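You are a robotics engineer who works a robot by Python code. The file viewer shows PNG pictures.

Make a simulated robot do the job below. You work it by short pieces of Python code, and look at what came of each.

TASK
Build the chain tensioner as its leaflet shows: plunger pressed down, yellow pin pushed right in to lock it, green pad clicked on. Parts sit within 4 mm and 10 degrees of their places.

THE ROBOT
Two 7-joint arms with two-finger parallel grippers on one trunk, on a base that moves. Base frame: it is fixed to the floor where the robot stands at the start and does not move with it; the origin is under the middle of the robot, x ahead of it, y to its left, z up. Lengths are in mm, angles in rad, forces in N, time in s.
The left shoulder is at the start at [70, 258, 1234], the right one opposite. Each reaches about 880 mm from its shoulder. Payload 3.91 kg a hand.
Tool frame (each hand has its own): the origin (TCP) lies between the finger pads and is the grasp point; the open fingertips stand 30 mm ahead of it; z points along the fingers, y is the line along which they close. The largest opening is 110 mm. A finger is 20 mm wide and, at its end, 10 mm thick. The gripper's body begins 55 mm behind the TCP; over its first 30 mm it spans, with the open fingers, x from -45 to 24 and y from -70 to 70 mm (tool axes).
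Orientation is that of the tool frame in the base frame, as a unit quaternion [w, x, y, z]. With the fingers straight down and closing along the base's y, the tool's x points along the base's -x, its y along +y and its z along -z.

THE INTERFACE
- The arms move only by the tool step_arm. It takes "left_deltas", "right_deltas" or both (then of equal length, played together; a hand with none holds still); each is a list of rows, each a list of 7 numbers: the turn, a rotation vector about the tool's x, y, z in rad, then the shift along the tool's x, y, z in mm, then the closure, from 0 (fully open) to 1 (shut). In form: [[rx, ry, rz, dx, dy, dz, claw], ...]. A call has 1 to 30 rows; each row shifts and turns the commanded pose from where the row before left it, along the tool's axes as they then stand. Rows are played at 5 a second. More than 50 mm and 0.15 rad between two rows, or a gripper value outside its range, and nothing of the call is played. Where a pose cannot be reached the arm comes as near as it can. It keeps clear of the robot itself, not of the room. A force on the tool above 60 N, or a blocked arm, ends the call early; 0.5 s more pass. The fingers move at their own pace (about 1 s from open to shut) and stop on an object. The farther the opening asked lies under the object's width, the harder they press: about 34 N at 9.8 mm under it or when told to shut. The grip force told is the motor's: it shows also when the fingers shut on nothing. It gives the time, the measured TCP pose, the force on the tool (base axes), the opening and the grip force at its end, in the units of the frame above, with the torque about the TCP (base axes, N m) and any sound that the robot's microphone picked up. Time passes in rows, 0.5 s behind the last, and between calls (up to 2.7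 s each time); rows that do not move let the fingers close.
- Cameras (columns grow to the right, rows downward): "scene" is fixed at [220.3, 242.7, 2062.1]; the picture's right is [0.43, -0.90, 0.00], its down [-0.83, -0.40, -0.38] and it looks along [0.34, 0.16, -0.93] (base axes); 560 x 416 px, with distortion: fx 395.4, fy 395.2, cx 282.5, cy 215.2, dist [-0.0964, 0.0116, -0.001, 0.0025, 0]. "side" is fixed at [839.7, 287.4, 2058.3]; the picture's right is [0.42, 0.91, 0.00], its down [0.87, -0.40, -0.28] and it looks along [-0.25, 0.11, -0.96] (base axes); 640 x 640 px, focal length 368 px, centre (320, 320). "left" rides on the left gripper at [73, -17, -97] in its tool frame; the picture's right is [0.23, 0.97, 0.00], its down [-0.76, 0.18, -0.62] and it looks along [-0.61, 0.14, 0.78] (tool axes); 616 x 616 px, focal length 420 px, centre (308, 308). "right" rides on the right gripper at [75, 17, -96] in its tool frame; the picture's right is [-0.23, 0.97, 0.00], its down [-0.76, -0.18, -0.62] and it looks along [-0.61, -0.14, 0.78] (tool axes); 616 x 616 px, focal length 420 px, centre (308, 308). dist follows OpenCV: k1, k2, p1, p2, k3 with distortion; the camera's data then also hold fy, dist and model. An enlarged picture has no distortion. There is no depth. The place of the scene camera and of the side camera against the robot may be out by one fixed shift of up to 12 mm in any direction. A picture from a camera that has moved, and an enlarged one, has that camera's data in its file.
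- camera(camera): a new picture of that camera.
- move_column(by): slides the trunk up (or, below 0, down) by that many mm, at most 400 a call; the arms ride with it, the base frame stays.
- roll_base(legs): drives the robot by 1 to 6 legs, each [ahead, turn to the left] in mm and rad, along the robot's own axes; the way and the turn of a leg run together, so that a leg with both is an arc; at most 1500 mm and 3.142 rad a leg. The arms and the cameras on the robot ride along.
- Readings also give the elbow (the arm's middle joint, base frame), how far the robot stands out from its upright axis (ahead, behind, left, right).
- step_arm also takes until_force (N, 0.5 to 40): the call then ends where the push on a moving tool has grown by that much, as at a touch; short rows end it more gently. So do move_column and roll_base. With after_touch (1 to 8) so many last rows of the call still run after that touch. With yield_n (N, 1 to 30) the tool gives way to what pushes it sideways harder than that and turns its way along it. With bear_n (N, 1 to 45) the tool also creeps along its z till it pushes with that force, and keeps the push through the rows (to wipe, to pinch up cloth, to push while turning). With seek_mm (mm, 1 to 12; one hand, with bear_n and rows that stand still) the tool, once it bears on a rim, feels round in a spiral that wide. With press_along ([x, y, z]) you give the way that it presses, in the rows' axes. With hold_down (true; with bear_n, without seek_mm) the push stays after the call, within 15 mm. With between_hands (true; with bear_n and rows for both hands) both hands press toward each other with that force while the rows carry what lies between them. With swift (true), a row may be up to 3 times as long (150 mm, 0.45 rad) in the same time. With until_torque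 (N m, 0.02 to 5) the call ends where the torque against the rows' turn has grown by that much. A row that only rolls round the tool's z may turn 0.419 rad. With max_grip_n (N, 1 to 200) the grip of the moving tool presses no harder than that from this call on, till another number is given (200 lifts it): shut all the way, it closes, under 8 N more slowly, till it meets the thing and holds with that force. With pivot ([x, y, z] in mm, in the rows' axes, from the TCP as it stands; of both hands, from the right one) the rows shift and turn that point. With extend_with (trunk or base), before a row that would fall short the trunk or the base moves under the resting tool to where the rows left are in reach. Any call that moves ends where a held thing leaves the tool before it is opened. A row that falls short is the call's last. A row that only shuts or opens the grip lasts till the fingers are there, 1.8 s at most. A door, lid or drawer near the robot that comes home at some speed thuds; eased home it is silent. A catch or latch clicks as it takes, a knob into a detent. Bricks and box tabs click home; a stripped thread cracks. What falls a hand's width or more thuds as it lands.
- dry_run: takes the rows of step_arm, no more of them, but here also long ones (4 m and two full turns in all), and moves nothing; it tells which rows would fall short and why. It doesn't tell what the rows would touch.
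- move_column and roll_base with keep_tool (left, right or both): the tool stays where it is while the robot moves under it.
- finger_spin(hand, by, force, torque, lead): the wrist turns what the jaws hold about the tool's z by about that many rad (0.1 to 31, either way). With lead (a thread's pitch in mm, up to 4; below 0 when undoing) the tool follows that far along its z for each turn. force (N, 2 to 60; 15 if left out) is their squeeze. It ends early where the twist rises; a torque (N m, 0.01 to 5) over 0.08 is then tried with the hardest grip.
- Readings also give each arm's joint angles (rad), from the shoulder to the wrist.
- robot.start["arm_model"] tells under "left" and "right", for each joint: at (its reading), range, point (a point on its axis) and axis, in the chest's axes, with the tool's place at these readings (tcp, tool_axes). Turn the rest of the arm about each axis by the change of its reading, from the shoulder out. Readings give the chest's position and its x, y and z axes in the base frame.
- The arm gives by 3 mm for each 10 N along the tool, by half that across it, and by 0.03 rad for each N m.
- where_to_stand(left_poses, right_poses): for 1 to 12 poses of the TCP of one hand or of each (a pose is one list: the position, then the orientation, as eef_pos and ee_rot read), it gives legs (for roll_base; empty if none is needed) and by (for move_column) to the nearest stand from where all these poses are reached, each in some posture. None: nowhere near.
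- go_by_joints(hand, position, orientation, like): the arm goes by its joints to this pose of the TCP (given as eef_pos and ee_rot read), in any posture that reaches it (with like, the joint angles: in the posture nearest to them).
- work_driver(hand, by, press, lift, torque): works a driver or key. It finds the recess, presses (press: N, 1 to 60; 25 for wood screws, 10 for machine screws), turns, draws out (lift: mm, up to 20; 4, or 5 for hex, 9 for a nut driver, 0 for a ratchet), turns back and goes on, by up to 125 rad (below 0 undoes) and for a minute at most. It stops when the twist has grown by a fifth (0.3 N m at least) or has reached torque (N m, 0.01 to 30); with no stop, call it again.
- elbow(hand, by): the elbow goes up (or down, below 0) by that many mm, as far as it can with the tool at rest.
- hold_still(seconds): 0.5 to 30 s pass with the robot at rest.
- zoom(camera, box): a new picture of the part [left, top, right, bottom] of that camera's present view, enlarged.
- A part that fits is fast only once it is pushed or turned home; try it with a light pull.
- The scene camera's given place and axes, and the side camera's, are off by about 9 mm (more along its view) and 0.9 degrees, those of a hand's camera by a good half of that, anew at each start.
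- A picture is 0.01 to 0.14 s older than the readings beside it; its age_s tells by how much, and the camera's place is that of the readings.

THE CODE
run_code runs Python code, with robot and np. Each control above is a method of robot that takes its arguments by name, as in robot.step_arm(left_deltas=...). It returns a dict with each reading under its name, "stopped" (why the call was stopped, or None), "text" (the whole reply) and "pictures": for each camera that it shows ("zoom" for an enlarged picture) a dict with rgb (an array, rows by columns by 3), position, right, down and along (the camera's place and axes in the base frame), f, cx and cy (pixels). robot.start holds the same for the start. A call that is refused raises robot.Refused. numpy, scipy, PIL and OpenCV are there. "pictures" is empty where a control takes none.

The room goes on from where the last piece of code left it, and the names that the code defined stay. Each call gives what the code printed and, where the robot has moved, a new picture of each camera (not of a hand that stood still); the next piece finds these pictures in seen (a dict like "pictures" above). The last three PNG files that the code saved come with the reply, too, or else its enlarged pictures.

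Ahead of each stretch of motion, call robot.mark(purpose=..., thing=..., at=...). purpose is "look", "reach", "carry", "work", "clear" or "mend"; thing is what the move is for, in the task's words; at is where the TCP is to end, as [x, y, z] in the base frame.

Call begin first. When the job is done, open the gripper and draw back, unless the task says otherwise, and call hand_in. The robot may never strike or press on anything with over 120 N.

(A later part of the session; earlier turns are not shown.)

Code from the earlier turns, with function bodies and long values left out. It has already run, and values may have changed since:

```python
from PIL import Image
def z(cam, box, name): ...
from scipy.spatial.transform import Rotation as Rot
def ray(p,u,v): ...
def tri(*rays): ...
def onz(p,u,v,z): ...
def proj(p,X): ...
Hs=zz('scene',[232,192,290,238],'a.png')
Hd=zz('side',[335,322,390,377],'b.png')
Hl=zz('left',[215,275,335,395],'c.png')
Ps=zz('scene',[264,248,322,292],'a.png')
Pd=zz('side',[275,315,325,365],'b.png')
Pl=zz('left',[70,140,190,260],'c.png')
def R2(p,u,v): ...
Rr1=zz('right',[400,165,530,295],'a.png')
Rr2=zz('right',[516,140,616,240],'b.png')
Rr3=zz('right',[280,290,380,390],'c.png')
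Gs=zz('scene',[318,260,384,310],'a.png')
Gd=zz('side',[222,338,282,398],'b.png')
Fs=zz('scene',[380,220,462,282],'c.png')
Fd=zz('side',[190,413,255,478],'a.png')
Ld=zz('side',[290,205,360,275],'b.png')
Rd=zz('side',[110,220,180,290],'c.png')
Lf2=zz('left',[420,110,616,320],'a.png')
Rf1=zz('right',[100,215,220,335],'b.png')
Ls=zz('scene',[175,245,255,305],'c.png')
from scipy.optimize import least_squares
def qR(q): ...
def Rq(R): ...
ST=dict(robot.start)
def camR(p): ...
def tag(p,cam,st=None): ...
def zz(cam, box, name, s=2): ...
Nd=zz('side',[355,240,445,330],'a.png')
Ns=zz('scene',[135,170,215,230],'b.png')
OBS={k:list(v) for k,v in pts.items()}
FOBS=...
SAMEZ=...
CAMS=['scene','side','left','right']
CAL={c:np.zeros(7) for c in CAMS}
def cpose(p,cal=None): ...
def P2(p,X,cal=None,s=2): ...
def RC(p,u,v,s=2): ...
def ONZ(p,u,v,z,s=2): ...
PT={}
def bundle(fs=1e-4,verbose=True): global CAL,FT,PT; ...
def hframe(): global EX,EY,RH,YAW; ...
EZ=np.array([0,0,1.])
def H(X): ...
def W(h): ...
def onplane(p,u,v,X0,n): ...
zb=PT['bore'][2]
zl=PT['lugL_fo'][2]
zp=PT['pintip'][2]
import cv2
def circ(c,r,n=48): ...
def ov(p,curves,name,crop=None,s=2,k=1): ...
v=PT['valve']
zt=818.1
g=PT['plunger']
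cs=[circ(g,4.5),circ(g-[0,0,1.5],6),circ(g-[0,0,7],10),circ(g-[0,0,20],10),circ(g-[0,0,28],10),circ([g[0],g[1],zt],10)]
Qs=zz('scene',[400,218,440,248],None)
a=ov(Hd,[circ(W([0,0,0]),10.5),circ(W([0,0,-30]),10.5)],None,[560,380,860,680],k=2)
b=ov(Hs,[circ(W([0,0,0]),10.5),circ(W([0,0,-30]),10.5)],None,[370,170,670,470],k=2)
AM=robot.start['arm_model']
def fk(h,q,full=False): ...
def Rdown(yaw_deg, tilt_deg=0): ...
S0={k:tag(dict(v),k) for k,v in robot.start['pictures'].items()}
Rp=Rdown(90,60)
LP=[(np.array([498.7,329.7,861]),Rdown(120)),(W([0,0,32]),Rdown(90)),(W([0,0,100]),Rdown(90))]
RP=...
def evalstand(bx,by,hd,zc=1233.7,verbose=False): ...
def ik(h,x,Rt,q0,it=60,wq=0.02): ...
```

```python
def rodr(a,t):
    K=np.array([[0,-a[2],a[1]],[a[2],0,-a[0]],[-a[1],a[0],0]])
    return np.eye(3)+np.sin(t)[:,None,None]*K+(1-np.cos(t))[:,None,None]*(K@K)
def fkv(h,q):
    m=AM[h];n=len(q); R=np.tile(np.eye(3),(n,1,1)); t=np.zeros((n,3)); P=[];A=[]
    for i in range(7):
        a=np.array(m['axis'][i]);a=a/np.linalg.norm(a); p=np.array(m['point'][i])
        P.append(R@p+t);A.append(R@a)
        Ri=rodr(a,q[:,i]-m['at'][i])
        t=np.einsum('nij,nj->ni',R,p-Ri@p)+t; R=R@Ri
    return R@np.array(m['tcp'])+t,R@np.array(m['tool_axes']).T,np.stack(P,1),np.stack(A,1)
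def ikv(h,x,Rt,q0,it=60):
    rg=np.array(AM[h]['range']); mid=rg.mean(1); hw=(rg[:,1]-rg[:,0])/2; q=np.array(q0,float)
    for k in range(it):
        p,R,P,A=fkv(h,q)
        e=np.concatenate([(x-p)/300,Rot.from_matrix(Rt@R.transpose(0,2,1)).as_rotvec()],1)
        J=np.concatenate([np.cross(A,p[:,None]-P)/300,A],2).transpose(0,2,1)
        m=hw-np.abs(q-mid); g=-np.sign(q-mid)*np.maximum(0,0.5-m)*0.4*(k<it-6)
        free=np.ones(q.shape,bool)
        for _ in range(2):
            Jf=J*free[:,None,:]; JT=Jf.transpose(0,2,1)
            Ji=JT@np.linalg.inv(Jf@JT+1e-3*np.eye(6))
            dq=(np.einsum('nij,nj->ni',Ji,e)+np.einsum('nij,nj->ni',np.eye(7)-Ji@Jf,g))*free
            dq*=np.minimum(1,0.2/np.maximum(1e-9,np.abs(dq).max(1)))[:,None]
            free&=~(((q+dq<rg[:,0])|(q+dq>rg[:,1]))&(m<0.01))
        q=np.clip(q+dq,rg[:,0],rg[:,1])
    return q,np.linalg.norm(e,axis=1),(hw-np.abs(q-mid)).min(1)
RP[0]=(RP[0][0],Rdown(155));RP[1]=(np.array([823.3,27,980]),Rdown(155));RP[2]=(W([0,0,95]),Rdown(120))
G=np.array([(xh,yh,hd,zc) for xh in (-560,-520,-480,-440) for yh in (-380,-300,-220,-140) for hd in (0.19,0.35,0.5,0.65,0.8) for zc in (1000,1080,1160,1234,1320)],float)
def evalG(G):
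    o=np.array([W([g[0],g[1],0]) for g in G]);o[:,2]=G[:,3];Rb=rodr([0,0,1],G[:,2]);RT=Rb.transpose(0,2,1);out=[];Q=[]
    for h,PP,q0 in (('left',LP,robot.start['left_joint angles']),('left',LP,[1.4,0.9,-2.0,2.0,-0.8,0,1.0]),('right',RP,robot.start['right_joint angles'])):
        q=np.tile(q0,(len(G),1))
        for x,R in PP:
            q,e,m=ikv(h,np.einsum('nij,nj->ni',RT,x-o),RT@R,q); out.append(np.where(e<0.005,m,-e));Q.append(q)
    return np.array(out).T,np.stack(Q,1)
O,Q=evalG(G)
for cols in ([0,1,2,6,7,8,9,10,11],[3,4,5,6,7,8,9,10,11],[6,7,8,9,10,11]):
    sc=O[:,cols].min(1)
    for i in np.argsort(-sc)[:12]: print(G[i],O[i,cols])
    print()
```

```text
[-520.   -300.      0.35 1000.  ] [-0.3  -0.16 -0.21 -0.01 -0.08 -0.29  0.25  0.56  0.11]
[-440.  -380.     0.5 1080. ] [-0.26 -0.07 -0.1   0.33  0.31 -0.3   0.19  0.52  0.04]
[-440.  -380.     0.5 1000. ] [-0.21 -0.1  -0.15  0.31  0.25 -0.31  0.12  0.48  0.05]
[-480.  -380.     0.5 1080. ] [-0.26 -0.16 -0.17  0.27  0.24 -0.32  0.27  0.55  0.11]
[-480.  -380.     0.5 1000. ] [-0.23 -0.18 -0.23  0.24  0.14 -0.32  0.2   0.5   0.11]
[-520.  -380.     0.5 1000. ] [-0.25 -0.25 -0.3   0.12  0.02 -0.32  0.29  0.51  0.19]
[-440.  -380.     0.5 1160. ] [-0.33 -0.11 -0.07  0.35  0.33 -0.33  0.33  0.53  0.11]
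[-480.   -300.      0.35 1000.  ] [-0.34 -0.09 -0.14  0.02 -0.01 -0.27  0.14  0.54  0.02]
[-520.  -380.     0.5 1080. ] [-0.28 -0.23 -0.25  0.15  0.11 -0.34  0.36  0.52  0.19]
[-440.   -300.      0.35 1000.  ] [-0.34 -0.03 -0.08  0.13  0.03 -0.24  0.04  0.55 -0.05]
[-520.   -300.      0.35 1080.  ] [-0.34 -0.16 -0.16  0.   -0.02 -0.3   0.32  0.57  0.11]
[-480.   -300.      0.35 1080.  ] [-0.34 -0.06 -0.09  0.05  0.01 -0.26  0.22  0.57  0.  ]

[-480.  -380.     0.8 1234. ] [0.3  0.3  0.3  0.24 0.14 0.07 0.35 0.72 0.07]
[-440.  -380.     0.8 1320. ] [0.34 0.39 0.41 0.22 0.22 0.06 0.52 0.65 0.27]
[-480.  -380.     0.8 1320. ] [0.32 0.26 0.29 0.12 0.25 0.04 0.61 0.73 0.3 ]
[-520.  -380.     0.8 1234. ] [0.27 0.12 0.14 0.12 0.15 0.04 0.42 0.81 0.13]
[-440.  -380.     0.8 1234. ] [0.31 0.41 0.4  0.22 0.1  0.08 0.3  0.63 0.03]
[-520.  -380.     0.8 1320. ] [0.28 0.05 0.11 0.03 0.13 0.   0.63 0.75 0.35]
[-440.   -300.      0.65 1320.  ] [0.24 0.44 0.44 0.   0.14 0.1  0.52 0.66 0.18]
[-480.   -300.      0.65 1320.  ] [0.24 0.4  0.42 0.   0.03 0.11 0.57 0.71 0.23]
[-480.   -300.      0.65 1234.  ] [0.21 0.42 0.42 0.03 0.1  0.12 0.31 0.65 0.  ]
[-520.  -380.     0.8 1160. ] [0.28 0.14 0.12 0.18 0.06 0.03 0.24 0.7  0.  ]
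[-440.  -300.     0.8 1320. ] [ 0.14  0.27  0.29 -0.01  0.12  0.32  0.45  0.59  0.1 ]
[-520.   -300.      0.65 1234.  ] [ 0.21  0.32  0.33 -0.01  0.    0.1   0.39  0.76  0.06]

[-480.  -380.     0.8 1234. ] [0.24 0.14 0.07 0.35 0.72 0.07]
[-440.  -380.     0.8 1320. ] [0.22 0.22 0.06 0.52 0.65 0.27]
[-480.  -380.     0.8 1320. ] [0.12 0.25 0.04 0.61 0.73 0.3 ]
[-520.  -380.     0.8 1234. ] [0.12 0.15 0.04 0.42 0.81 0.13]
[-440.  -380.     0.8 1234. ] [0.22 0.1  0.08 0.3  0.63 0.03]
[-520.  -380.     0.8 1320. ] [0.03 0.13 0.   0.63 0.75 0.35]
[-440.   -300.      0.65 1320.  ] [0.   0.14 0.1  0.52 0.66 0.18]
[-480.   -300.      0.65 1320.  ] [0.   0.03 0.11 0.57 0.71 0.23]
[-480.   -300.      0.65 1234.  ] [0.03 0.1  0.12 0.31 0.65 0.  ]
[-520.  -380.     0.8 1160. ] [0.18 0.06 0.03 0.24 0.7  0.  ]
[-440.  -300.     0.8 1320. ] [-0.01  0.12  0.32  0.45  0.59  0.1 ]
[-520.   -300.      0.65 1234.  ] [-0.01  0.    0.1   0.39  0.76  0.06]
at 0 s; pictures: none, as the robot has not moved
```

```python
G=[];AR=[]
for L in (240,270,300,330):
    for hd in (0.6,0.7,0.8,0.9):
        for zc in (1234,1290):
            r=L/hd; h_=H([r*np.sin(hd),r*(1-np.cos(hd)),0]); G.append((h_[0],h_[1],hd,zc));AR.append((L,hd))
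G=np.array(G);O,Q=evalG(G)
for i in range(len(G)): print(AR[i],G[i],O[i,3:])
i=[k for k in range(len(G)) if AR[k]==(300,0.8)][1]
o=W([G[i,0],G[i,1],0]);o[2]=G[i,3];Rb=Rot.from_rotvec([0,0,G[i,2]]).as_matrix()
for j in range(3,12):
    h='left' if j<6 else 'right'; P=fk(h,Q[i,j],True)[2]
    print(h,Q[i,j],'elbow',H(Rb@P[3]+o),'wrist',H(Rb@P[4]+o))
print(robot.dry_run.__doc__)
```

```text
(240, 0.6) [-504.46 -368.05    0.6  1234.  ] [ 0.43  0.4   0.38  0.13  0.19 -0.21  0.51  0.68  0.23]
(240, 0.6) [-504.46 -368.05    0.6  1290.  ] [ 0.41  0.41  0.39  0.07  0.16 -0.25  0.66  0.67  0.37]
(240, 0.7) [-507.31 -356.54    0.7  1234.  ] [ 0.31  0.35  0.36  0.1   0.17 -0.02  0.42  0.64  0.13]
(240, 0.7) [-507.31 -356.54    0.7  1290.  ] [ 0.32  0.34  0.36  0.04  0.14 -0.05  0.5   0.62  0.27]
(240, 0.8) [-510.91 -345.29    0.8  1234.  ] [0.19 0.14 0.15 0.06 0.08 0.21 0.34 0.7  0.02]
(240, 0.8) [-510.91 -345.29    0.8  1290.  ] [0.2  0.11 0.15 0.   0.09 0.2  0.5  0.75 0.18]
(240, 0.9) [-515.23 -334.35    0.9  1234.  ] [ 0.08 -0.08 -0.05  0.   -0.03  0.38  0.28  0.59 -0.04]
(240, 0.9) [-515.23 -334.35    0.9  1290.  ] [ 0.08 -0.11 -0.07 -0.02  0.02  0.39  0.44  0.68  0.09]
(270, 0.6) [-475.08 -364.83    0.6  1234.  ] [ 0.36  0.41  0.39  0.2   0.28 -0.16  0.45  0.7   0.18]
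(270, 0.6) [-475.08 -364.83    0.6  1290.  ] [ 0.4   0.42  0.41  0.14  0.24 -0.17  0.6   0.67  0.31]
(270, 0.7) [-478.29 -351.88    0.7  1234.  ] [0.31 0.4  0.4  0.17 0.19 0.01 0.36 0.73 0.07]
(270, 0.7) [-478.29 -351.88    0.7  1290.  ] [0.32 0.41 0.4  0.1  0.21 0.   0.52 0.75 0.22]
(270, 0.8) [-482.34 -339.22    0.8  1234.  ] [ 0.19  0.24  0.25  0.12  0.05  0.23  0.29  0.61 -0.01]
(270, 0.8) [-482.34 -339.22    0.8  1290.  ] [0.21 0.22 0.24 0.05 0.16 0.23 0.45 0.71 0.12]
(270, 0.9) [-487.2  -326.92    0.9  1234.  ] [ 0.08  0.03  0.04  0.04  0.15 -0.52 -0.61 -0.3  -0.38]
(270, 0.9) [-487.2  -326.92    0.9  1290.  ] [ 0.09  0.    0.03 -0.18  0.05  0.4   0.39  0.62  0.04]
(300, 0.6) [-445.71 -361.61    0.6  1234.  ] [ 0.26  0.42  0.4   0.28  0.28 -0.13  0.4   0.69  0.13]
(300, 0.6) [-445.71 -361.61    0.6  1290.  ] [ 0.38  0.43  0.41  0.2   0.32 -0.15  0.55  0.68  0.27]
(300, 0.7) [-449.27 -347.22    0.7  1234.  ] [0.29 0.42 0.42 0.25 0.18 0.04 0.31 0.65 0.02]
(300, 0.7) [-449.27 -347.22    0.7  1290.  ] [0.31 0.43 0.42 0.16 0.25 0.03 0.48 0.71 0.17]
(300, 0.8) [-453.77 -333.16    0.8  1234.  ] [ 0.18  0.31  0.32  0.19  0.01  0.24  0.24  0.53 -0.05]
(300, 0.8) [-453.77 -333.16    0.8  1290.  ] [0.2  0.3  0.31 0.09 0.14 0.24 0.41 0.65 0.08]
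(300, 0.9) [-459.17 -319.49    0.9  1234.  ] [ 0.08  0.13  0.13  0.09  0.13 -0.52 -0.65 -0.31 -0.45]
(300, 0.9) [-459.17 -319.49    0.9  1290.  ] [0.09 0.11 0.13 0.   0.05 0.42 0.35 0.55 0.  ]
(330, 0.6) [-416.33 -358.39    0.6  1234.  ] [ 0.17  0.42  0.41  0.28  0.17 -0.1   0.35  0.68  0.08]
(330, 0.6) [-416.33 -358.39    0.6  1290.  ] [ 0.31  0.43  0.42  0.28  0.23 -0.13  0.51  0.68  0.23]
(330, 0.7) [-420.25 -342.57    0.7  1234.  ] [0.27 0.43 0.43 0.21 0.09 0.05 0.27 0.58 0.  ]
(330, 0.7) [-420.25 -342.57    0.7  1290.  ] [0.29 0.44 0.43 0.23 0.16 0.04 0.44 0.67 0.13]
(330, 0.8) [-425.2 -327.1    0.8 1234. ] [ 0.17  0.37  0.37  0.17  0.    0.24  0.2   0.46 -0.08]
(330, 0.8) [-425.2 -327.1    0.8 1290. ] [0.19 0.36 0.37 0.14 0.11 0.24 0.37 0.58 0.04]
(330, 0.9) [-431.14 -312.06    0.9  1234.  ] [ 0.06  0.19  0.2   0.14  0.04 -0.52 -0.65 -0.33 -0.52]
(330, 0.9) [-431.14 -312.06    0.9  1290.  ] [ 0.08  0.18  0.19  0.03  0.09  0.42  0.31  0.48 -0.02]
left [ 1.46 -0.2  -2.11  1.91 -1.11 -0.27  1.99] elbow [-190.8    43.94  335.41] wrist [-166.64 -162.51  227.83]
left [ 1.63 -0.1  -2.12  1.2  -1.07  0.25  0.74] elbow [-201.34   80.91  398.38] wrist [-12.81 -14.01 297.26]
left [ 1.79 -0.09 -2.13  1.31 -1.06  0.36  0.82] elbow [-208.29   82.31  457.83] wrist [-19.67 -18.52 362.76]
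right [ 1.54  1.3  -2.12  2.14 -1.07 -0.31 -2.91] elbow [  60.22 -728.51  371.38] wrist [  96.97 -528.18  255.97]
right [ 1.91  1.36 -2.17  2.3  -1.32 -0.13 -2.77] elbow [  46.17 -747.05  409.64] wrist [  83.74 -524.1   348.97]
right [ 1.77 -0.16 -2.13  1.22 -1.07  0.38 -1.63] elbow [   2.2  -226.37  448.65] wrist [-25.69 -12.77 357.01]
right [ 0.74  0.72 -1.98  2.1   0.52 -0.54 -2.48] elbow [  42.25 -581.42  158.08] wrist [ -96.09 -422.9    55.43]
right [ 1.14  0.57 -1.88  1.86  0.06 -0.46 -1.91] elbow [ 100.88 -482.72  242.73] wrist [  24.93 -285.39  142.27]
right [ 1.35  0.06 -2.35  2.43 -1.17 -0.73 -1.27] elbow [  51.71 -297.35  288.06] wrist [-165.21 -286.9   200.68]
None
at 0 s; pictures: none, as the robot has not moved
```

```python
c=tri(RC(Fs,689,365),RC(Fd,424,640)); print(c,H(c[0]), np.linalg.norm(ONZ(Fd,420,855,c[0][2]-2)-c[0]))
print('gripper body corners',ONZ(Ld,330,845,1119.6+55)-[388.5,499.7,0],ONZ(Ld,1030,565,1119.6+55)-[388.5,499.7,0])
RP[0]=(RP[0][0],Rdown(10));RP[1]=(np.array([823.3,27,980]),Rdown(10));RP[2]=(W([0,0,95]),Rdown(90))
G=np.array([(xh,yh,hd,zc) for xh in (-560,-520,-480,-440) for yh in (-300,-260,-220,-180,-140) for hd in (0.19,0.35,0.5,0.65) for zc in (1234,1300)],float)
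O,Q=evalG(G)
sc=O[:,3:].min(1)
for i in np.argsort(-sc)[:25]:
    o=W([G[i,0],G[i,1],0]);o[2]=G[i,3];Rb=Rot.from_rotvec([0,0,G[i,2]]).as_matrix()
    print(G[i],O[i,3:],H(Rb@fk('right',Q[i,9],True)[2][3]+o))
```

```text
(array([744.  ,  -6.85, 948.89]), [0.32, 0.32]) [ -10.29 -541.69   50.94] 28.978997857094946
gripper body corners [  22.45  -55.17 1174.6 ] [  23.02   55.17 1174.6 ]
[-560.   -140.      0.35 1300.  ] [0.09 0.37 0.39 0.44 0.33 0.11 0.55 0.68 0.36] [-167.35 -586.24  245.79]
[-560.   -140.      0.35 1234.  ] [0.08 0.39 0.39 0.36 0.25 0.12 0.55 0.69 0.19] [-162.84 -606.21  220.05]
[-520.   -140.      0.35 1300.  ] [0.07 0.43 0.43 0.44 0.32 0.15 0.5  0.63 0.25] [-134.99 -593.45  241.62]
[-520.   -140.      0.35 1234.  ] [0.06 0.43 0.44 0.35 0.24 0.16 0.44 0.66 0.07] [-130.76 -613.19  214.32]
[-440.   -180.      0.35 1300.  ] [0.1  0.44 0.44 0.43 0.31 0.05 0.47 0.64 0.1 ] [ -67.75 -614.59  201.91]
[-480.   -180.      0.35 1300.  ] [0.14 0.44 0.44 0.44 0.32 0.05 0.5  0.64 0.18] [ -92.31 -608.86  218.07]
[-480.   -140.      0.35 1300.  ] [0.04 0.44 0.45 0.44 0.31 0.16 0.5  0.64 0.15] [-109.15 -602.18  229.94]
[-520.   -180.      0.35 1234.  ] [0.15 0.43 0.42 0.36 0.26 0.03 0.46 0.69 0.11] [-113.31 -621.23  200.9 ]
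[-520.   -180.      0.35 1300.  ] [0.17 0.44 0.43 0.44 0.34 0.02 0.52 0.65 0.28] [-121.03 -602.73  229.82]
[-440.   -140.      0.35 1300.  ] [0.01 0.44 0.45 0.44 0.29 0.16 0.45 0.64 0.06] [ -85.02 -609.08  215.99]
[-480.   -180.      0.35 1234.  ] [0.12 0.44 0.44 0.35 0.25 0.06 0.37 0.67 0.  ] [ -82.74 -625.67  187.66]
[-480.   -140.      0.19 1234.  ] [0.14 0.43 0.44 0.38 0.3  0.   0.46 0.76 0.08] [-187.89 -635.    136.67]
[-440.   -140.      0.19 1300.  ] [0.1  0.43 0.44 0.44 0.35 0.   0.54 0.76 0.16] [-141.52 -622.84  196.07]
[-480.   -140.      0.19 1300.  ] [ 0.16  0.43  0.43  0.44  0.35 -0.01  0.52  0.73  0.26] [-205.69 -619.25  168.6 ]
[-440.   -140.      0.19 1234.  ] [ 0.06  0.44  0.4   0.37  0.29  0.    0.35  0.64 -0.01] [-121.22 -635.25  171.57]
[-520.  -260.     0.5 1300. ] [ 0.25  0.42  0.42  0.22  0.32 -0.01  0.62  0.78  0.27] [ -80.41 -618.26  200.47]
[-560.   -180.      0.35 1234.  ] [ 0.18  0.41  0.4   0.36  0.27 -0.01  0.57  0.79  0.22] [-154.07 -620.42  198.09]
[-440.   -220.      0.35 1234.  ] [ 0.14  0.43  0.44  0.36  0.27 -0.01  0.32  0.65 -0.02] [-103.5  -654.11   95.85]
[-440.   -220.      0.35 1300.  ] [ 0.19  0.43  0.43  0.43  0.33 -0.02  0.51  0.75  0.15] [-118.26 -645.53  142.6 ]
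[-480.   -140.      0.35 1234.  ] [ 0.03  0.45  0.46  0.34  0.22  0.18  0.35  0.62 -0.02] [-102.91 -620.41  201.43]
[-560.   -180.      0.35 1300.  ] [ 0.19  0.42  0.41  0.44  0.34 -0.02  0.68  0.77  0.38] [-164.8  -603.14  224.07]
[-480.   -220.      0.35 1234.  ] [ 0.21  0.43  0.43  0.37  0.28 -0.03  0.4   0.76  0.05] [-119.36 -650.4   117.95]
[-480.   -220.      0.35 1300.  ] [ 0.24  0.43  0.43  0.44  0.34 -0.04  0.56  0.73  0.23] [-147.46 -641.15  148.71]
[-520.   -140.      0.19 1234.  ] [ 0.19  0.43  0.42  0.37  0.3  -0.04  0.57  0.73  0.2 ] [-215.96 -624.45  138.23]
[-520.   -140.      0.19 1300.  ] [ 0.2   0.43  0.43  0.44  0.35 -0.05  0.52  0.68  0.37] [-235.66 -606.2   165.77]
at 0 s; pictures: none, as the robot has not moved
```

```python
RP[0]=(RP[0][0],Rdown(45));RP[1]=(np.array([823.3,27,980]),Rdown(45));RP[2]=(W([0,0,100]),Rdown(90))
LP[0]=(LP[0][0],Rdown(90))
G=np.array([(xh,yh,hd,zc) for xh in (-540,-510) for yh in (-260,-230,-200) for hd in (0.45,0.5,0.55,0.6) for zc in (1234,)],float)
O,Q=evalG(G)
sc=O[:,3:].min(1)
for i in np.argsort(-sc)[:14]:
    o=W([G[i,0],G[i,1],0]);o[2]=G[i,3];Rb=Rot.from_rotvec([0,0,G[i,2]]).as_matrix()
    print(G[i],o[:2],O[i,3:],H(Rb@fk('right',Q[i,9],True)[2][3]+o))
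print(Q[np.argmax(sc),3:])
print('trolley',[ONZ(S0['side'],*a,0,1) for a in [(395,50),(285,100),(215,75)]],'cabinet',[ONZ(S0['side'],*a,0,1) for a in [(138,320),(70,362)]])
def legs_end(legs):
    x=y=h=0
    for L,t in legs:
        c=L*(np.sinc(t/2/np.pi)); x+=c*np.cos(h+t/2);y+=c*np.sin(h+t/2);h+=t
    return x,y,h
print(legs_end([[40,1.1],[240,-0.58]]))
```

```text
[-540.   -200.      0.45 1234.  ] [159.08 228.11] [0.13 0.4  0.41 0.35 0.23 0.11 0.46 0.69 0.1 ] [-101.42 -618.79  204.08]
[-540.  -230.     0.5 1234. ] [164.77 198.66] [0.17 0.39 0.39 0.35 0.23 0.09 0.45 0.7  0.1 ] [ -80.9  -620.39  197.08]
[-540.  -260.     0.6 1234. ] [170.46 169.2 ] [0.15 0.28 0.29 0.32 0.18 0.15 0.41 0.69 0.07] [ -51.76 -616.21  193.07]
[-540.  -200.     0.5 1234. ] [159.08 228.11] [0.09 0.33 0.33 0.34 0.2  0.19 0.42 0.67 0.06] [ -91.22 -615.99  207.  ]
[-540.   -230.      0.55 1234.  ] [164.77 198.66] [0.12 0.31 0.32 0.33 0.19 0.17 0.42 0.68 0.06] [ -70.66 -616.88  199.86]
[-540.   -260.      0.55 1234.  ] [170.46 169.2 ] [0.2  0.37 0.37 0.34 0.22 0.06 0.45 0.71 0.11] [ -61.9  -620.33  190.49]
[-510.   -260.      0.55 1234.  ] [199.92 174.9 ] [0.19 0.41 0.41 0.33 0.21 0.09 0.38 0.69 0.04] [ -36.41 -618.75  179.49]
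[-510.   -230.      0.45 1234.  ] [194.22 204.35] [0.19 0.43 0.42 0.35 0.25 0.03 0.41 0.69 0.07] [ -65.54 -623.49  185.99]
[-510.  -230.     0.5 1234. ] [194.22 204.35] [0.15 0.42 0.42 0.34 0.21 0.11 0.38 0.68 0.03] [ -55.84 -620.72  186.79]
[-540.   -200.      0.55 1234.  ] [159.08 228.11] [0.05 0.25 0.26 0.32 0.16 0.27 0.39 0.65 0.02] [ -81.4  -612.57  210.06]
[-540.  -230.     0.6 1234. ] [164.77 198.66] [0.08 0.23 0.24 0.31 0.15 0.26 0.38 0.66 0.02] [ -60.93 -612.87  202.63]
[-510.   -200.      0.45 1234.  ] [188.53 233.81] [0.12 0.43 0.43 0.34 0.22 0.13 0.39 0.67 0.02] [ -76.92 -620.93  194.83]
[-510.  -260.     0.5 1234. ] [199.92 174.9 ] [0.23 0.42 0.41 0.35 0.24 0.   0.41 0.69 0.08] [ -45.85 -621.98  179.18]
[-510.  -260.     0.6 1234. ] [199.92 174.9 ] [0.15 0.36 0.36 0.31 0.16 0.17 0.35 0.68 0.  ] [ -27.56 -615.22  179.78]
[[ 1.63 -0.27 -2.05  1.82 -1.08 -0.06  1.8 ]
 [ 1.77  0.   -2.14  1.34 -1.06  0.32  1.1 ]
 [ 1.92  0.01 -2.15  1.4  -1.06  0.44  1.14]
 [ 1.73  0.94 -2.15  1.57 -1.12  0.1  -1.48]
 [ 1.99  0.95 -2.24  1.64 -1.23  0.22 -1.44]
 [ 1.88 -0.29 -2.17  1.06 -1.09  0.58 -1.48]
 [ 1.13  0.82 -2.    2.05  0.04 -0.15 -2.19]
 [ 1.35  0.5  -1.88  1.7  -0.15 -0.02 -1.85]
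 [ 1.58  0.48 -2.21  2.41 -1.1  -0.46 -2.12]]
trolley [array([-1413.27,  1908.03,     0.  ]), array([-1313.08,   979.61,    -0.  ]), array([-1736.06,   605.45,     0.  ])] cabinet [array([-162.6, -424.6,    0. ]), array([ -80.48, -842.01,    0.  ])]
(np.float64(195.5774254214698), np.float64(191.2718767421219), 0.5200000000000001)
at 0 s; pictures: none, as the robot has not moved
```

```python
from scipy.spatial.transform import Slerp
def upd(r,show=True):
    global ST
    if 'left_eef_pos' in r: ST={**ST,**r}
    if show: print(r['text'])
    return r
def pose(h): return np.array(ST[h+'_eef_pos'],float), qR(ST[h+'_ee_rot'])
def cl(gap): return float(np.clip(1-gap/110,0,1))
CL={'left':0.,'right':0.}
def path(h,wps,R1=None,claw=None,n=None,v=38,w=0.12,rwin=(0,1),cwin=(0,0.6),blend=40,start=None):
    p0,R0=start or pose(h); P=[p0]+[np.array(x,float) for x in wps]; R1=R0 if R1 is None else R1
    D=[P[0]]
    for i in range(1,len(P)-1):
        a=P[i]-P[i-1];b=P[i+1]-P[i];la=np.linalg.norm(a);lb=np.linalg.norm(b)
        A=P[i]-a/la*min(blend,la*0.5);B=P[i]+b/lb*min(blend,lb*0.5)
        D+=[(1-t)**2*A+2*t*(1-t)*P[i]+t*t*B for t in np.linspace(0,1,12)]
    D=np.array(D+[P[-1]]); s=np.r_[0,np.cumsum(np.linalg.norm(np.diff(D,axis=0),axis=1)+1e-9)]
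    rv=Rot.from_matrix(R0.T@R1).as_rotvec()
    if n is None: n=int(max(2,np.ceil(1.34*s[-1]/v),np.ceil(1.34*np.linalg.norm(rv)/w/(rwin[1]-rwin[0]))))
    t=(np.arange(n)+0.5)/n; vel=np.minimum(1,np.minimum(t,1-t)/0.25); u=np.cumsum(vel)/vel.sum()
    rows=[];pp,Rr=p0,R0;c0=CL[h];c1=c0 if claw is None else claw
    for k in range(n):
        p=np.array([np.interp(u[k]*s[-1],s,D[:,j]) for j in range(3)])
        R=R0@Rot.from_rotvec(rv*np.clip((u[k]-rwin[0])/(rwin[1]-rwin[0]),0,1)).as_matrix()
        c=c0+(c1-c0)*np.clip((u[k]-cwin[0])/(cwin[1]-cwin[0]),0,1)
        rows.append([float(x) for x in [*Rot.from_matrix(Rr.T@R).as_rotvec(),*(Rr.T@(p-pp)),c]]);pp,Rr=p,R
    return rows
def play(left=None,right=None,show=True,**kw):
    a={}
    if left is not None: a['left_deltas']=left
    if right is not None: a['right_deltas']=right
    r=robot.step_arm(**a,**kw)
    if left is not None: CL['left']=left[-1][6]
    if right is not None: CL['right']=right[-1][6]
    return upd(r,show)
def fl(x): return [float(a) for a in x]
legs=[[30,1.0],[180,0],[52,-0.49]]
e=legs_end(legs);print(e)
robot.mark(purpose='reach',thing='chain tensioner parts',at=fl(np.array([e[0],e[1],0])+Rot.from_rotvec([0,0,e[2]]).apply(ST['right_eef_pos'])))
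r=upd(robot.roll_base(legs=legs))
rows=path('right',[[823.3,27,1010]],Rdown(45),cl(44))
print(len(rows),robot.dry_run(right_deltas=rows)['text'])
```

```text
(np.float64(159.990941278256), np.float64(200.53528868618494), 0.51)
clock: 5.9
left_eef_pos: [234.2, 826.5, 1120.2]
left_ee_rot: [0.0, -0.263, 0.965, 0.0]
left_ft_force: [-0.5, -0.4, 0.7]
left_torque: [-0.04, -0.01, -0.02]
left_finger_gap: 110.0
left_finger_force: 0.1
left_joint angles: [-0.298, 2.138, 0.304, 2.032, -1.272, 0.459, 2.276]
left_elbow: [1.4, 774.4, 1429.2]
right_eef_pos: [404.3, 390.0, 1206.8]
right_ee_rot: [0.0, -0.262, 0.965, 0.0]
right_ft_force: [-0.5, 0.2, -0.4]
right_torque: [0.04, 0.03, 0.02]
right_finger_gap: 109.9
right_finger_force: 0.1
right_joint angles: [2.335, -0.049, -1.496, 1.983, -1.227, 0.698, -2.524]
right_elbow: [553.1, 190.1, 1496.0]
trunk travel left (down, up): [-744.0, 196.0]
robot x, y, heading: [150.6, 196.6, 0.53]
stands out: [444.0, 284.0, 657.0, 323.0]
chest position: [152.9, 196.5, 1233.8]
chest axes: [[0.8623, 0.5064, -0.0007], [-0.5064, 0.8623, 0.0005], [0.0008, 0.0, 1.0]]
Traceback (most recent call last):
  File "code19", line 43, in <module>
    print(len(rows),robot.dry_run(right_deltas=rows)['text'])
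                    ~~~~~~~~~~~~~^^^^^^^^^^^^^^^^^^^
Refused: the rows must be a list of 1 to 30 entries
at 6 s; pictures: scene, right, left, side
```

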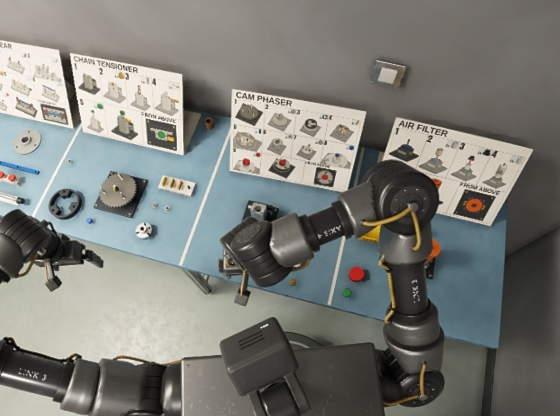

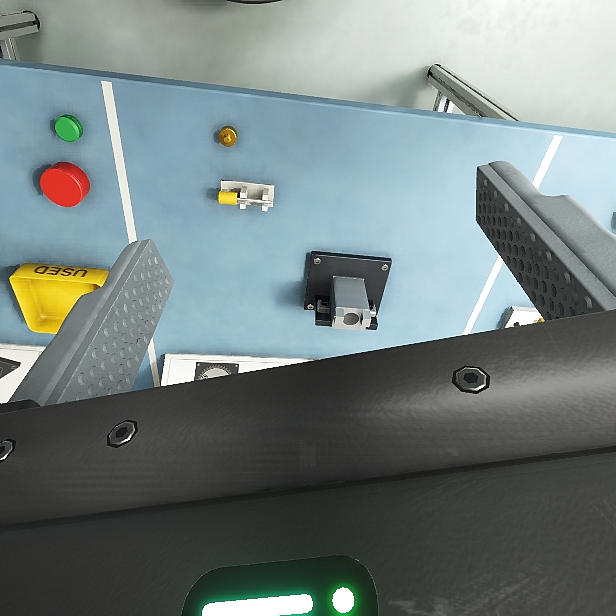

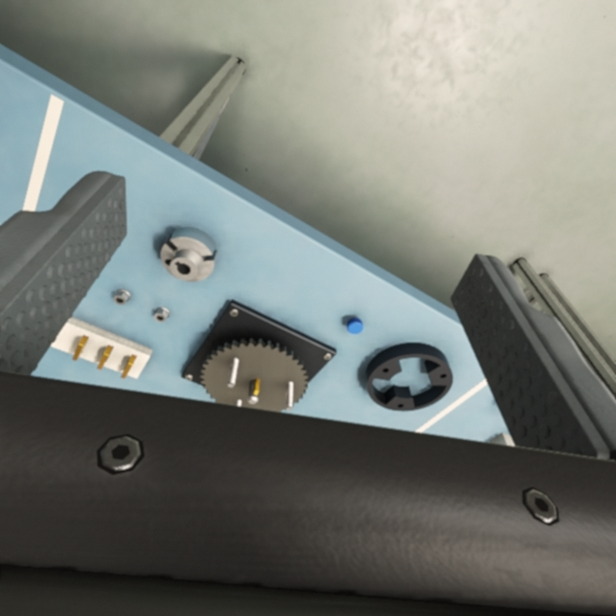

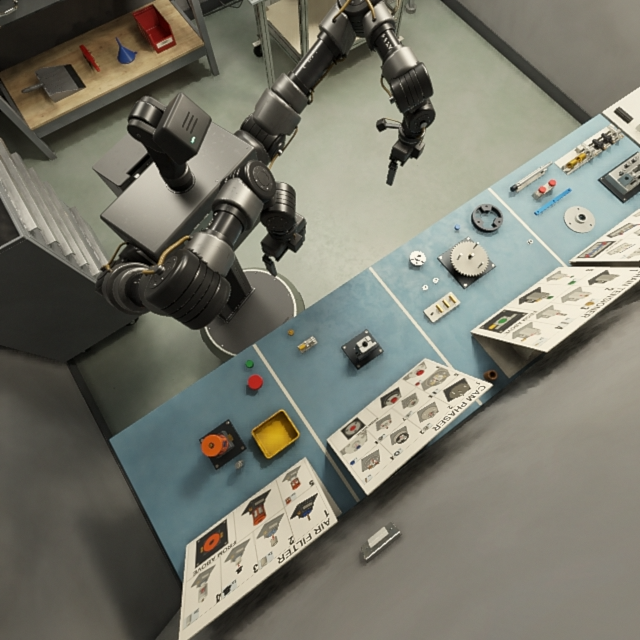

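```python
Hr=zz('right',[295,238,401,344],'a.png')
Pr=zz('right',[190,115,296,221],'b.png')
Gr=zz('right',[15,72,155,212],'c.png')
for n in ['bore','sFL','sFR','lugL_fo','lugL_fi','lugR_fo','lugR_fi']: print(n,P2(Hr,PT[n]))
for n in ['valve','pintip','post_f','post_b','post2_b']: print(n,P2(Pr,PT[n]))
for n in ['pad','red','tape1a','tape1b']: print(n,P2(Gr,PT[n]))
```

```text
bore [669.49 937.16]
sFL [1064.75  340.28]
sFR [280.84 267.23]
lugL_fo [908.58 937.88]
lugL_fi [816.65 932.18]
lugR_fo [498.62 905.29]
lugR_fi [593.94 912.03]
valve [456.34 285.06]
pintip [ 990.81 1011.63]
post_f [644.86 929.28]
post_b [ 642.94 1060.25]
post2_b [ 895.83 1085.02]
pad [471.52 511.32]
red [ 429.15 1022.82]
tape1a [874.44  86.2 ]
tape1b [785.34  74.87]
at 6 s; pictures: a.png, b.png, c.png
```

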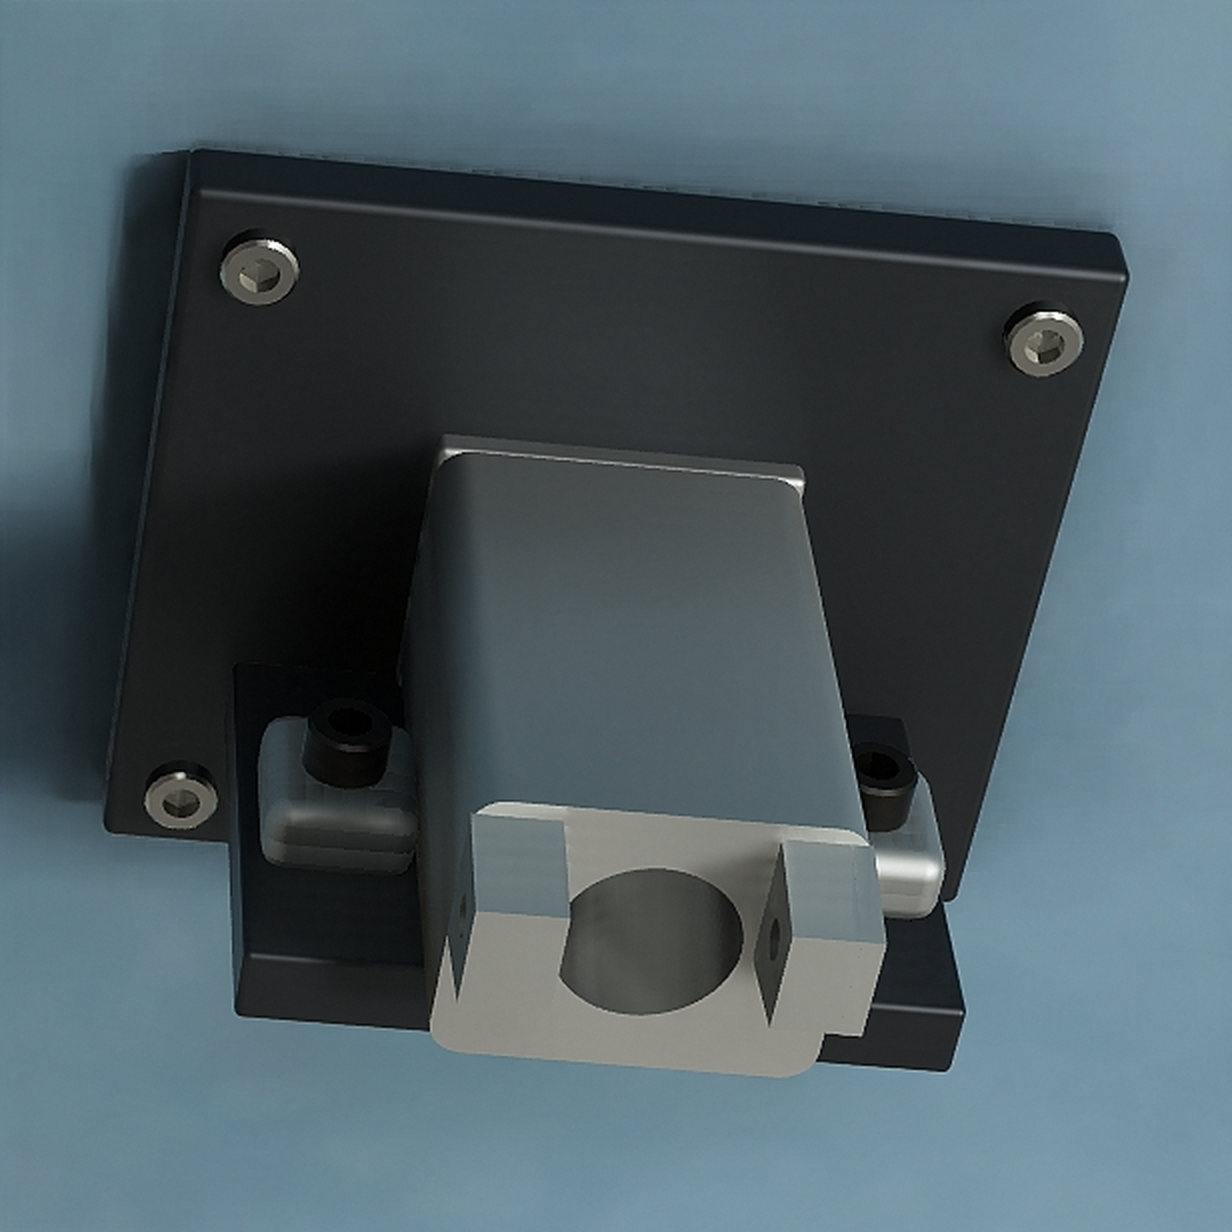

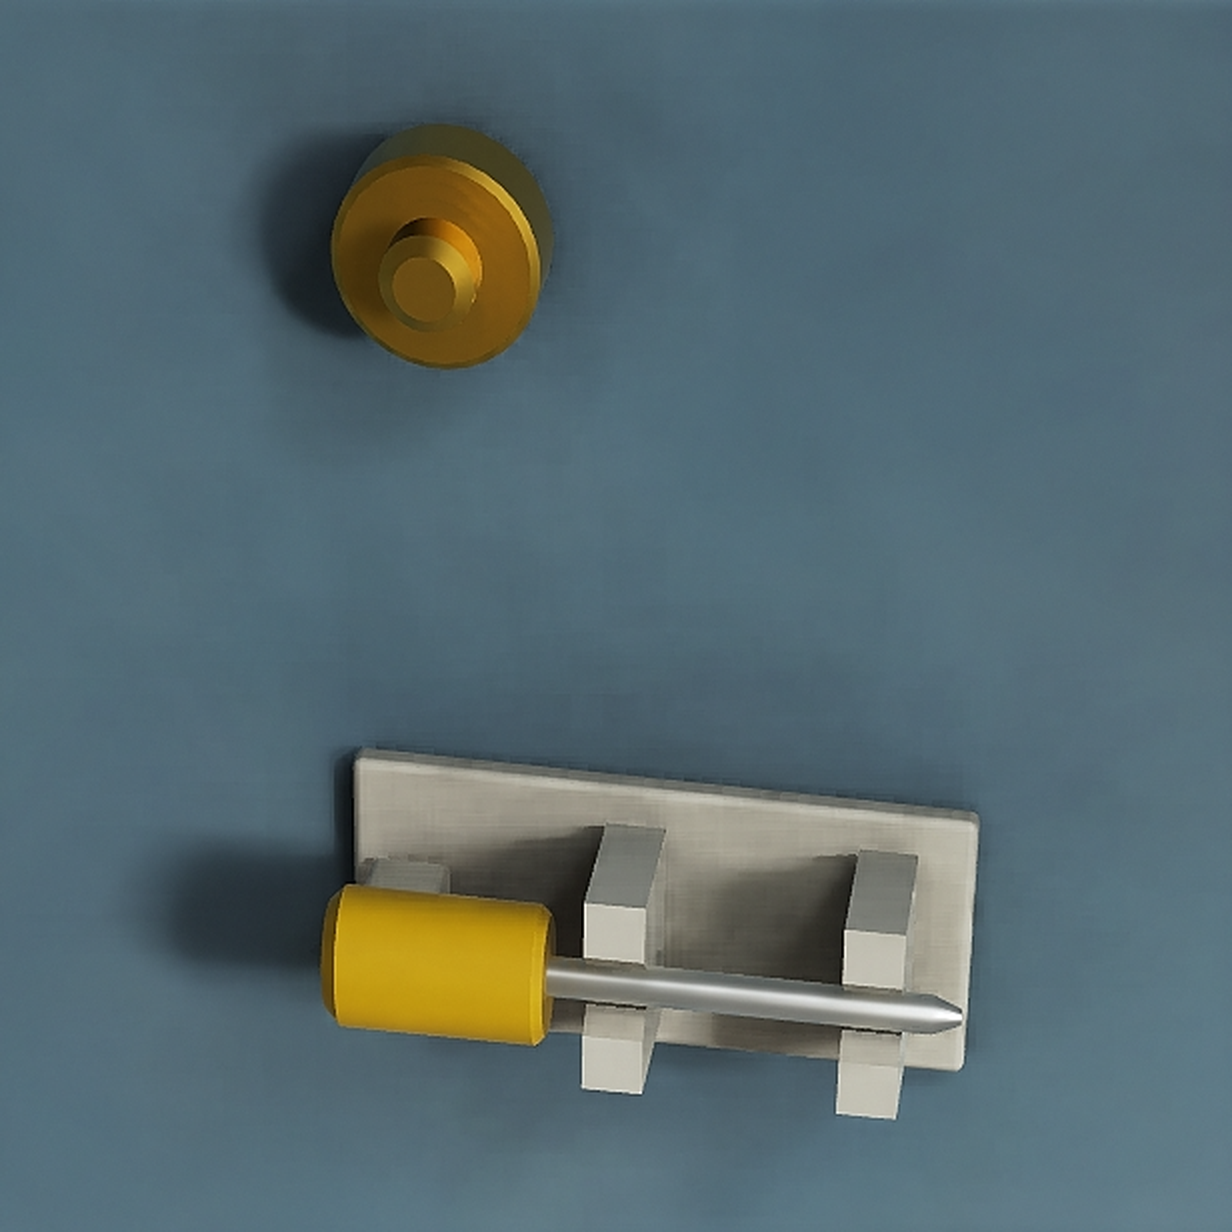

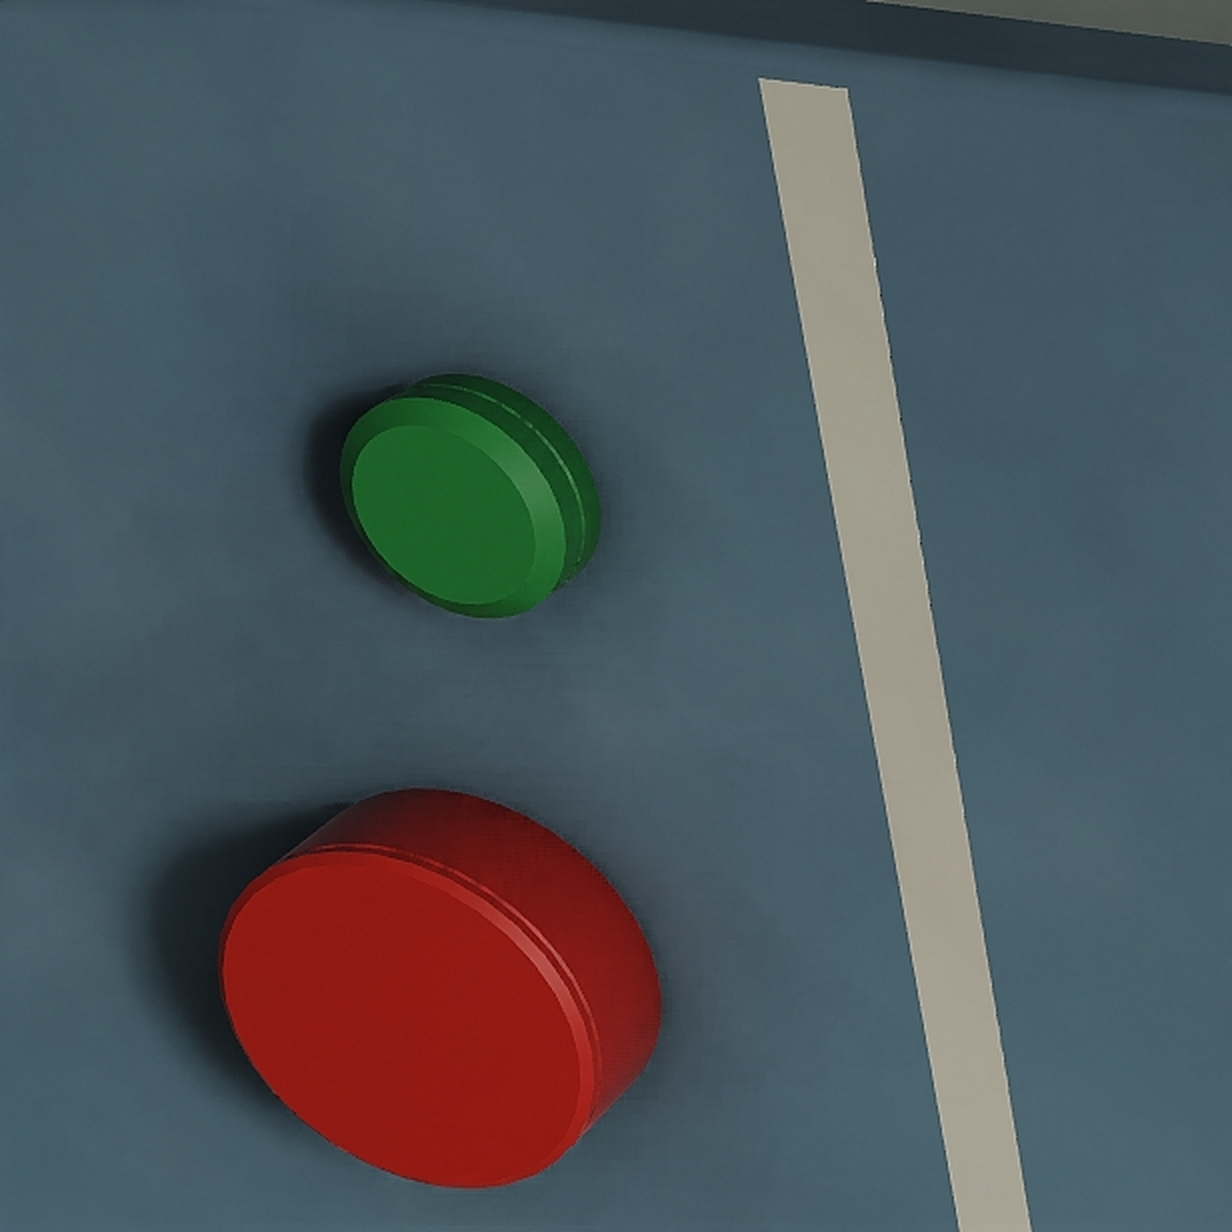

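```python
for p in (Hs,Ps,Gs,Fs,Ls,Hd,Pd,Gd,Fd,Ld,Rd,Hl,Pl,Lf2,Rr1,Rr2,Rr3,Rf1,Nd,Ns,Qs): p['t']=0.0
for p in (Hr,Pr,Gr): p['t']=ST['clock']
_tag=tag
def tag(p,cam,st=None):
    _tag(p,cam,st); p['t']=ST['clock']; return p
def add(p,**kw):
    for k,v in kw.items(): OBS.setdefault(k,[]).append((p,*v))
add(Hr,bore=(650,941.5),sFL=(1044,344),sFR=(259,271),lugL_fo=(886,944),lugL_fi=(792,937),lugR_fo=(476,911),lugR_fi=(571,919),sBR=(180.5,800))
add(Pr,valve=(424,290),pintip=(962,1017),post_f=(614,933),post_b=(613,1066),post2_b=(868,1090))
add(Gr,pad=(443.5,514.5),red=(402,1025),tape1a=(848,89),tape1b=(758,78))
PE={}; OD=np.zeros(3)
def corr(p,h,pe,od):
    # world correction (R,t) of hand h's reading at the picture's time
    e=pe.get((h,tuple(p['T'][h][0])),None); c=p['T'][h][0]
    R=np.eye(3);t=np.zeros(3)
    if e is not None: R=Rot.from_rotvec(e[:3]).as_matrix(); t=c-R@c+e[3:]
    if p['t']==0:
        Rz=Rot.from_rotvec([0,0,od[2]]).as_matrix(); R=Rz@R; t=Rz@t+[od[0],od[1],0]
    return R,t
def cpose(p,cal=None):
    cal,pe,od=cal or (CAL,PE,OD)
    c=cal[p['cam']]
    if '_R' not in p: p['_R']=camR(p)
    R0=p['_R']; o=np.array(p['position'])+R0@c[3:6]; R=R0@Rot.from_rotvec(c[:3]).as_matrix()
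    if p['cam'] in ('left','right'):
        Rc,t=corr(p,p['cam'],pe,od); o=Rc@o+t;R=Rc@R
    return o,R,p['f']
def bundle(verbose=True,show=None):
    global CAL,FT,PE,OD
    names=[n for n in OBS if len(OBS[n])>1]
    keys=sorted({(a[0]['cam'],tuple(a[0]['T'][a[0]['cam']][0])) for n in names for a in OBS[n] if a[0]['cam'] in('left','right')}|{(f[1],tuple(f[0]['T'][f[1]][0])) for f in FOBS})
    pics={id(a[0]):a[0] for n in names for a in OBS[n]}; pics.update({id(f[0]):f[0] for f in FOBS})
    x0=np.concatenate([CAL[c][:6] for c in CAMS]+[FT,OD]+[PE.get(k,np.zeros(6)) for k in keys]+[PT[n] if n in PT else tri(*[RC(*a[:3]) for a in OBS[n]])[0] for n in names])
    m=30+6*len(keys)
    def unpack(x):
        return {c:x[6*i:6*i+6] for i,c in enumerate(CAMS)}, x[24:27], x[27:30], {k:x[30+6*i:36+6*i] for i,k in enumerate(keys)}, {n:x[m+3*i:m+3+3*i] for i,n in enumerate(names)}
    def res(x,det=False):
        cal,ft,od,pe,P=unpack(x); r=[]
        cp={k:cpose(p,(cal,pe,od)) for k,p in pics.items()}
        def pr(p,X):
            o,R,f=cp[id(p)];y=(X-o)@R; return 2*np.array([p['cx']+f*y[0]/y[2],p['cy']+f*y[1]/y[2]]),2*f/y[2]
        for c in CAMS:
            k=1 if c in('scene','side') else 0.55
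            r+=list(cal[c][:3]/(0.012*k))+list(cal[c][3:6]/(np.array([9,9,14])*k))
        r+=[(ft[0]-10)/0.5,ft[1]/0.5,(ft[2]-30)/0.7]+list(od/[4,4,0.01])
        for k in keys: r+=list(pe[k][:3]/0.0015)+list(pe[k][3:]/0.35)
        for n in names:
            for a in OBS[n]:
                q,pxmm=pr(a[0],P[n]); e=q-np.array(a[1:3])
                r+=list(e/np.hypot(1.2,0.08*pxmm))
                if det and np.abs(e/pxmm).max()>0.4: print(n,a[0]['cam'],e/pxmm)
        for p,h,sx,sy,u,v in FOBS:
            o,R=p['T'][h]; Rc,t=corr(p,h,pe,od); X=Rc@(o+R@np.array([sx*ft[0],sy*(p['gap'][h]/2+ft[1]),ft[2]]))+t
            q,pxmm=pr(p,X); e=q-np.array([u,v])
            r+=list(e/pxmm/(0.2 if p['cam']==h else 0.5))
            if det and np.abs(e/pxmm).max()>0.4: print('finger',p['cam'],h,sx,sy,e/pxmm)
        for g in SAMEZ:
            zs=np.array([P[n][2] for n in g]); r+=list((zs-zs.mean())/0.1)
        return np.array(r)
    s=least_squares(res,x0,x_scale='jac')
    CAL,FT,OD,PE,P=unpack(s.x); PT.update(P); hframe()
    if verbose:
        sd=unpack(np.sqrt(np.diag(np.linalg.inv(s.jac.T@s.jac))))
        res(s.x,True); print('cost',s.cost,len(s.fun)-len(s.x),'FT',FT,'OD',OD*[1,1,1000])
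        for c in CAMS: print(c,np.degrees(CAL[c][:3]),CAL[c][3:6])
        for k in keys: print(k[0],np.array(k[1]),PE[k]*[1e3,1e3,1e3,1,1,1])
        for n in show or ['bore','valve','pintip','pad','plunger','tape1a']: print(n,PT[n],sd[4][n])
bundle()
tgt=PT['plunger']+[0,0,125]
rows=path('right',[tgt],Rdown(50),cl(44),n=23,w=0.145)
print(np.abs(np.array(rows)).max(0),robot.dry_run(right_deltas=rows)['text'])
```

```text
lugR_fo scene [ 0.13 -0.4 ]
post2_b scene [-0.09  0.47]
cost 47.0010490833242 150 FT [ 9.72  0.86 30.02] OD [ 0.41 -2.61 -0.21]
scene [ 0.06 -0.   -0.05] [11.43 -9.01  0.12]
side [ 0.71 -0.22 -0.31] [-1.25 -1.91 16.15]
left [-0.13  0.45 -0.13] [ 2.11 -0.68  9.36]
right [-0.23  0.6   0.23] [-4.35  7.77 -1.1 ]
left [ 388.5  499.7 1119.6] [-0.27 -0.19  1.62  0.18 -0.03  0.24]
right [ 314.9   36.4 1207. ] [ 0.65 -0.7   0.03 -0.17  0.01  0.25]
right [ 404.3  390.  1206.8] [-0.12  0.61 -0.36 -0.02  0.03 -0.48]
bore [652.02 524.41 898.47] [0.97 0.79 1.1 ]
valve [499.69 326.99 837.66] [0.94 0.64 1.07]
pintip [554.87 393.13 838.11] [0.96 0.67 1.1 ]
pad [543.28 159.12 832.3 ] [1.06 0.72 1.11]
plunger [824.32  24.35 879.83] [1.31 1.11 1.49]
tape1a [484.03 200.53 818.42] [1.03 0.68 1.1 ]
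[ 0.    0.    0.15 32.26 24.52 11.7   0.6 ] every row is in reach
at 6 s; pictures: scene, side
```

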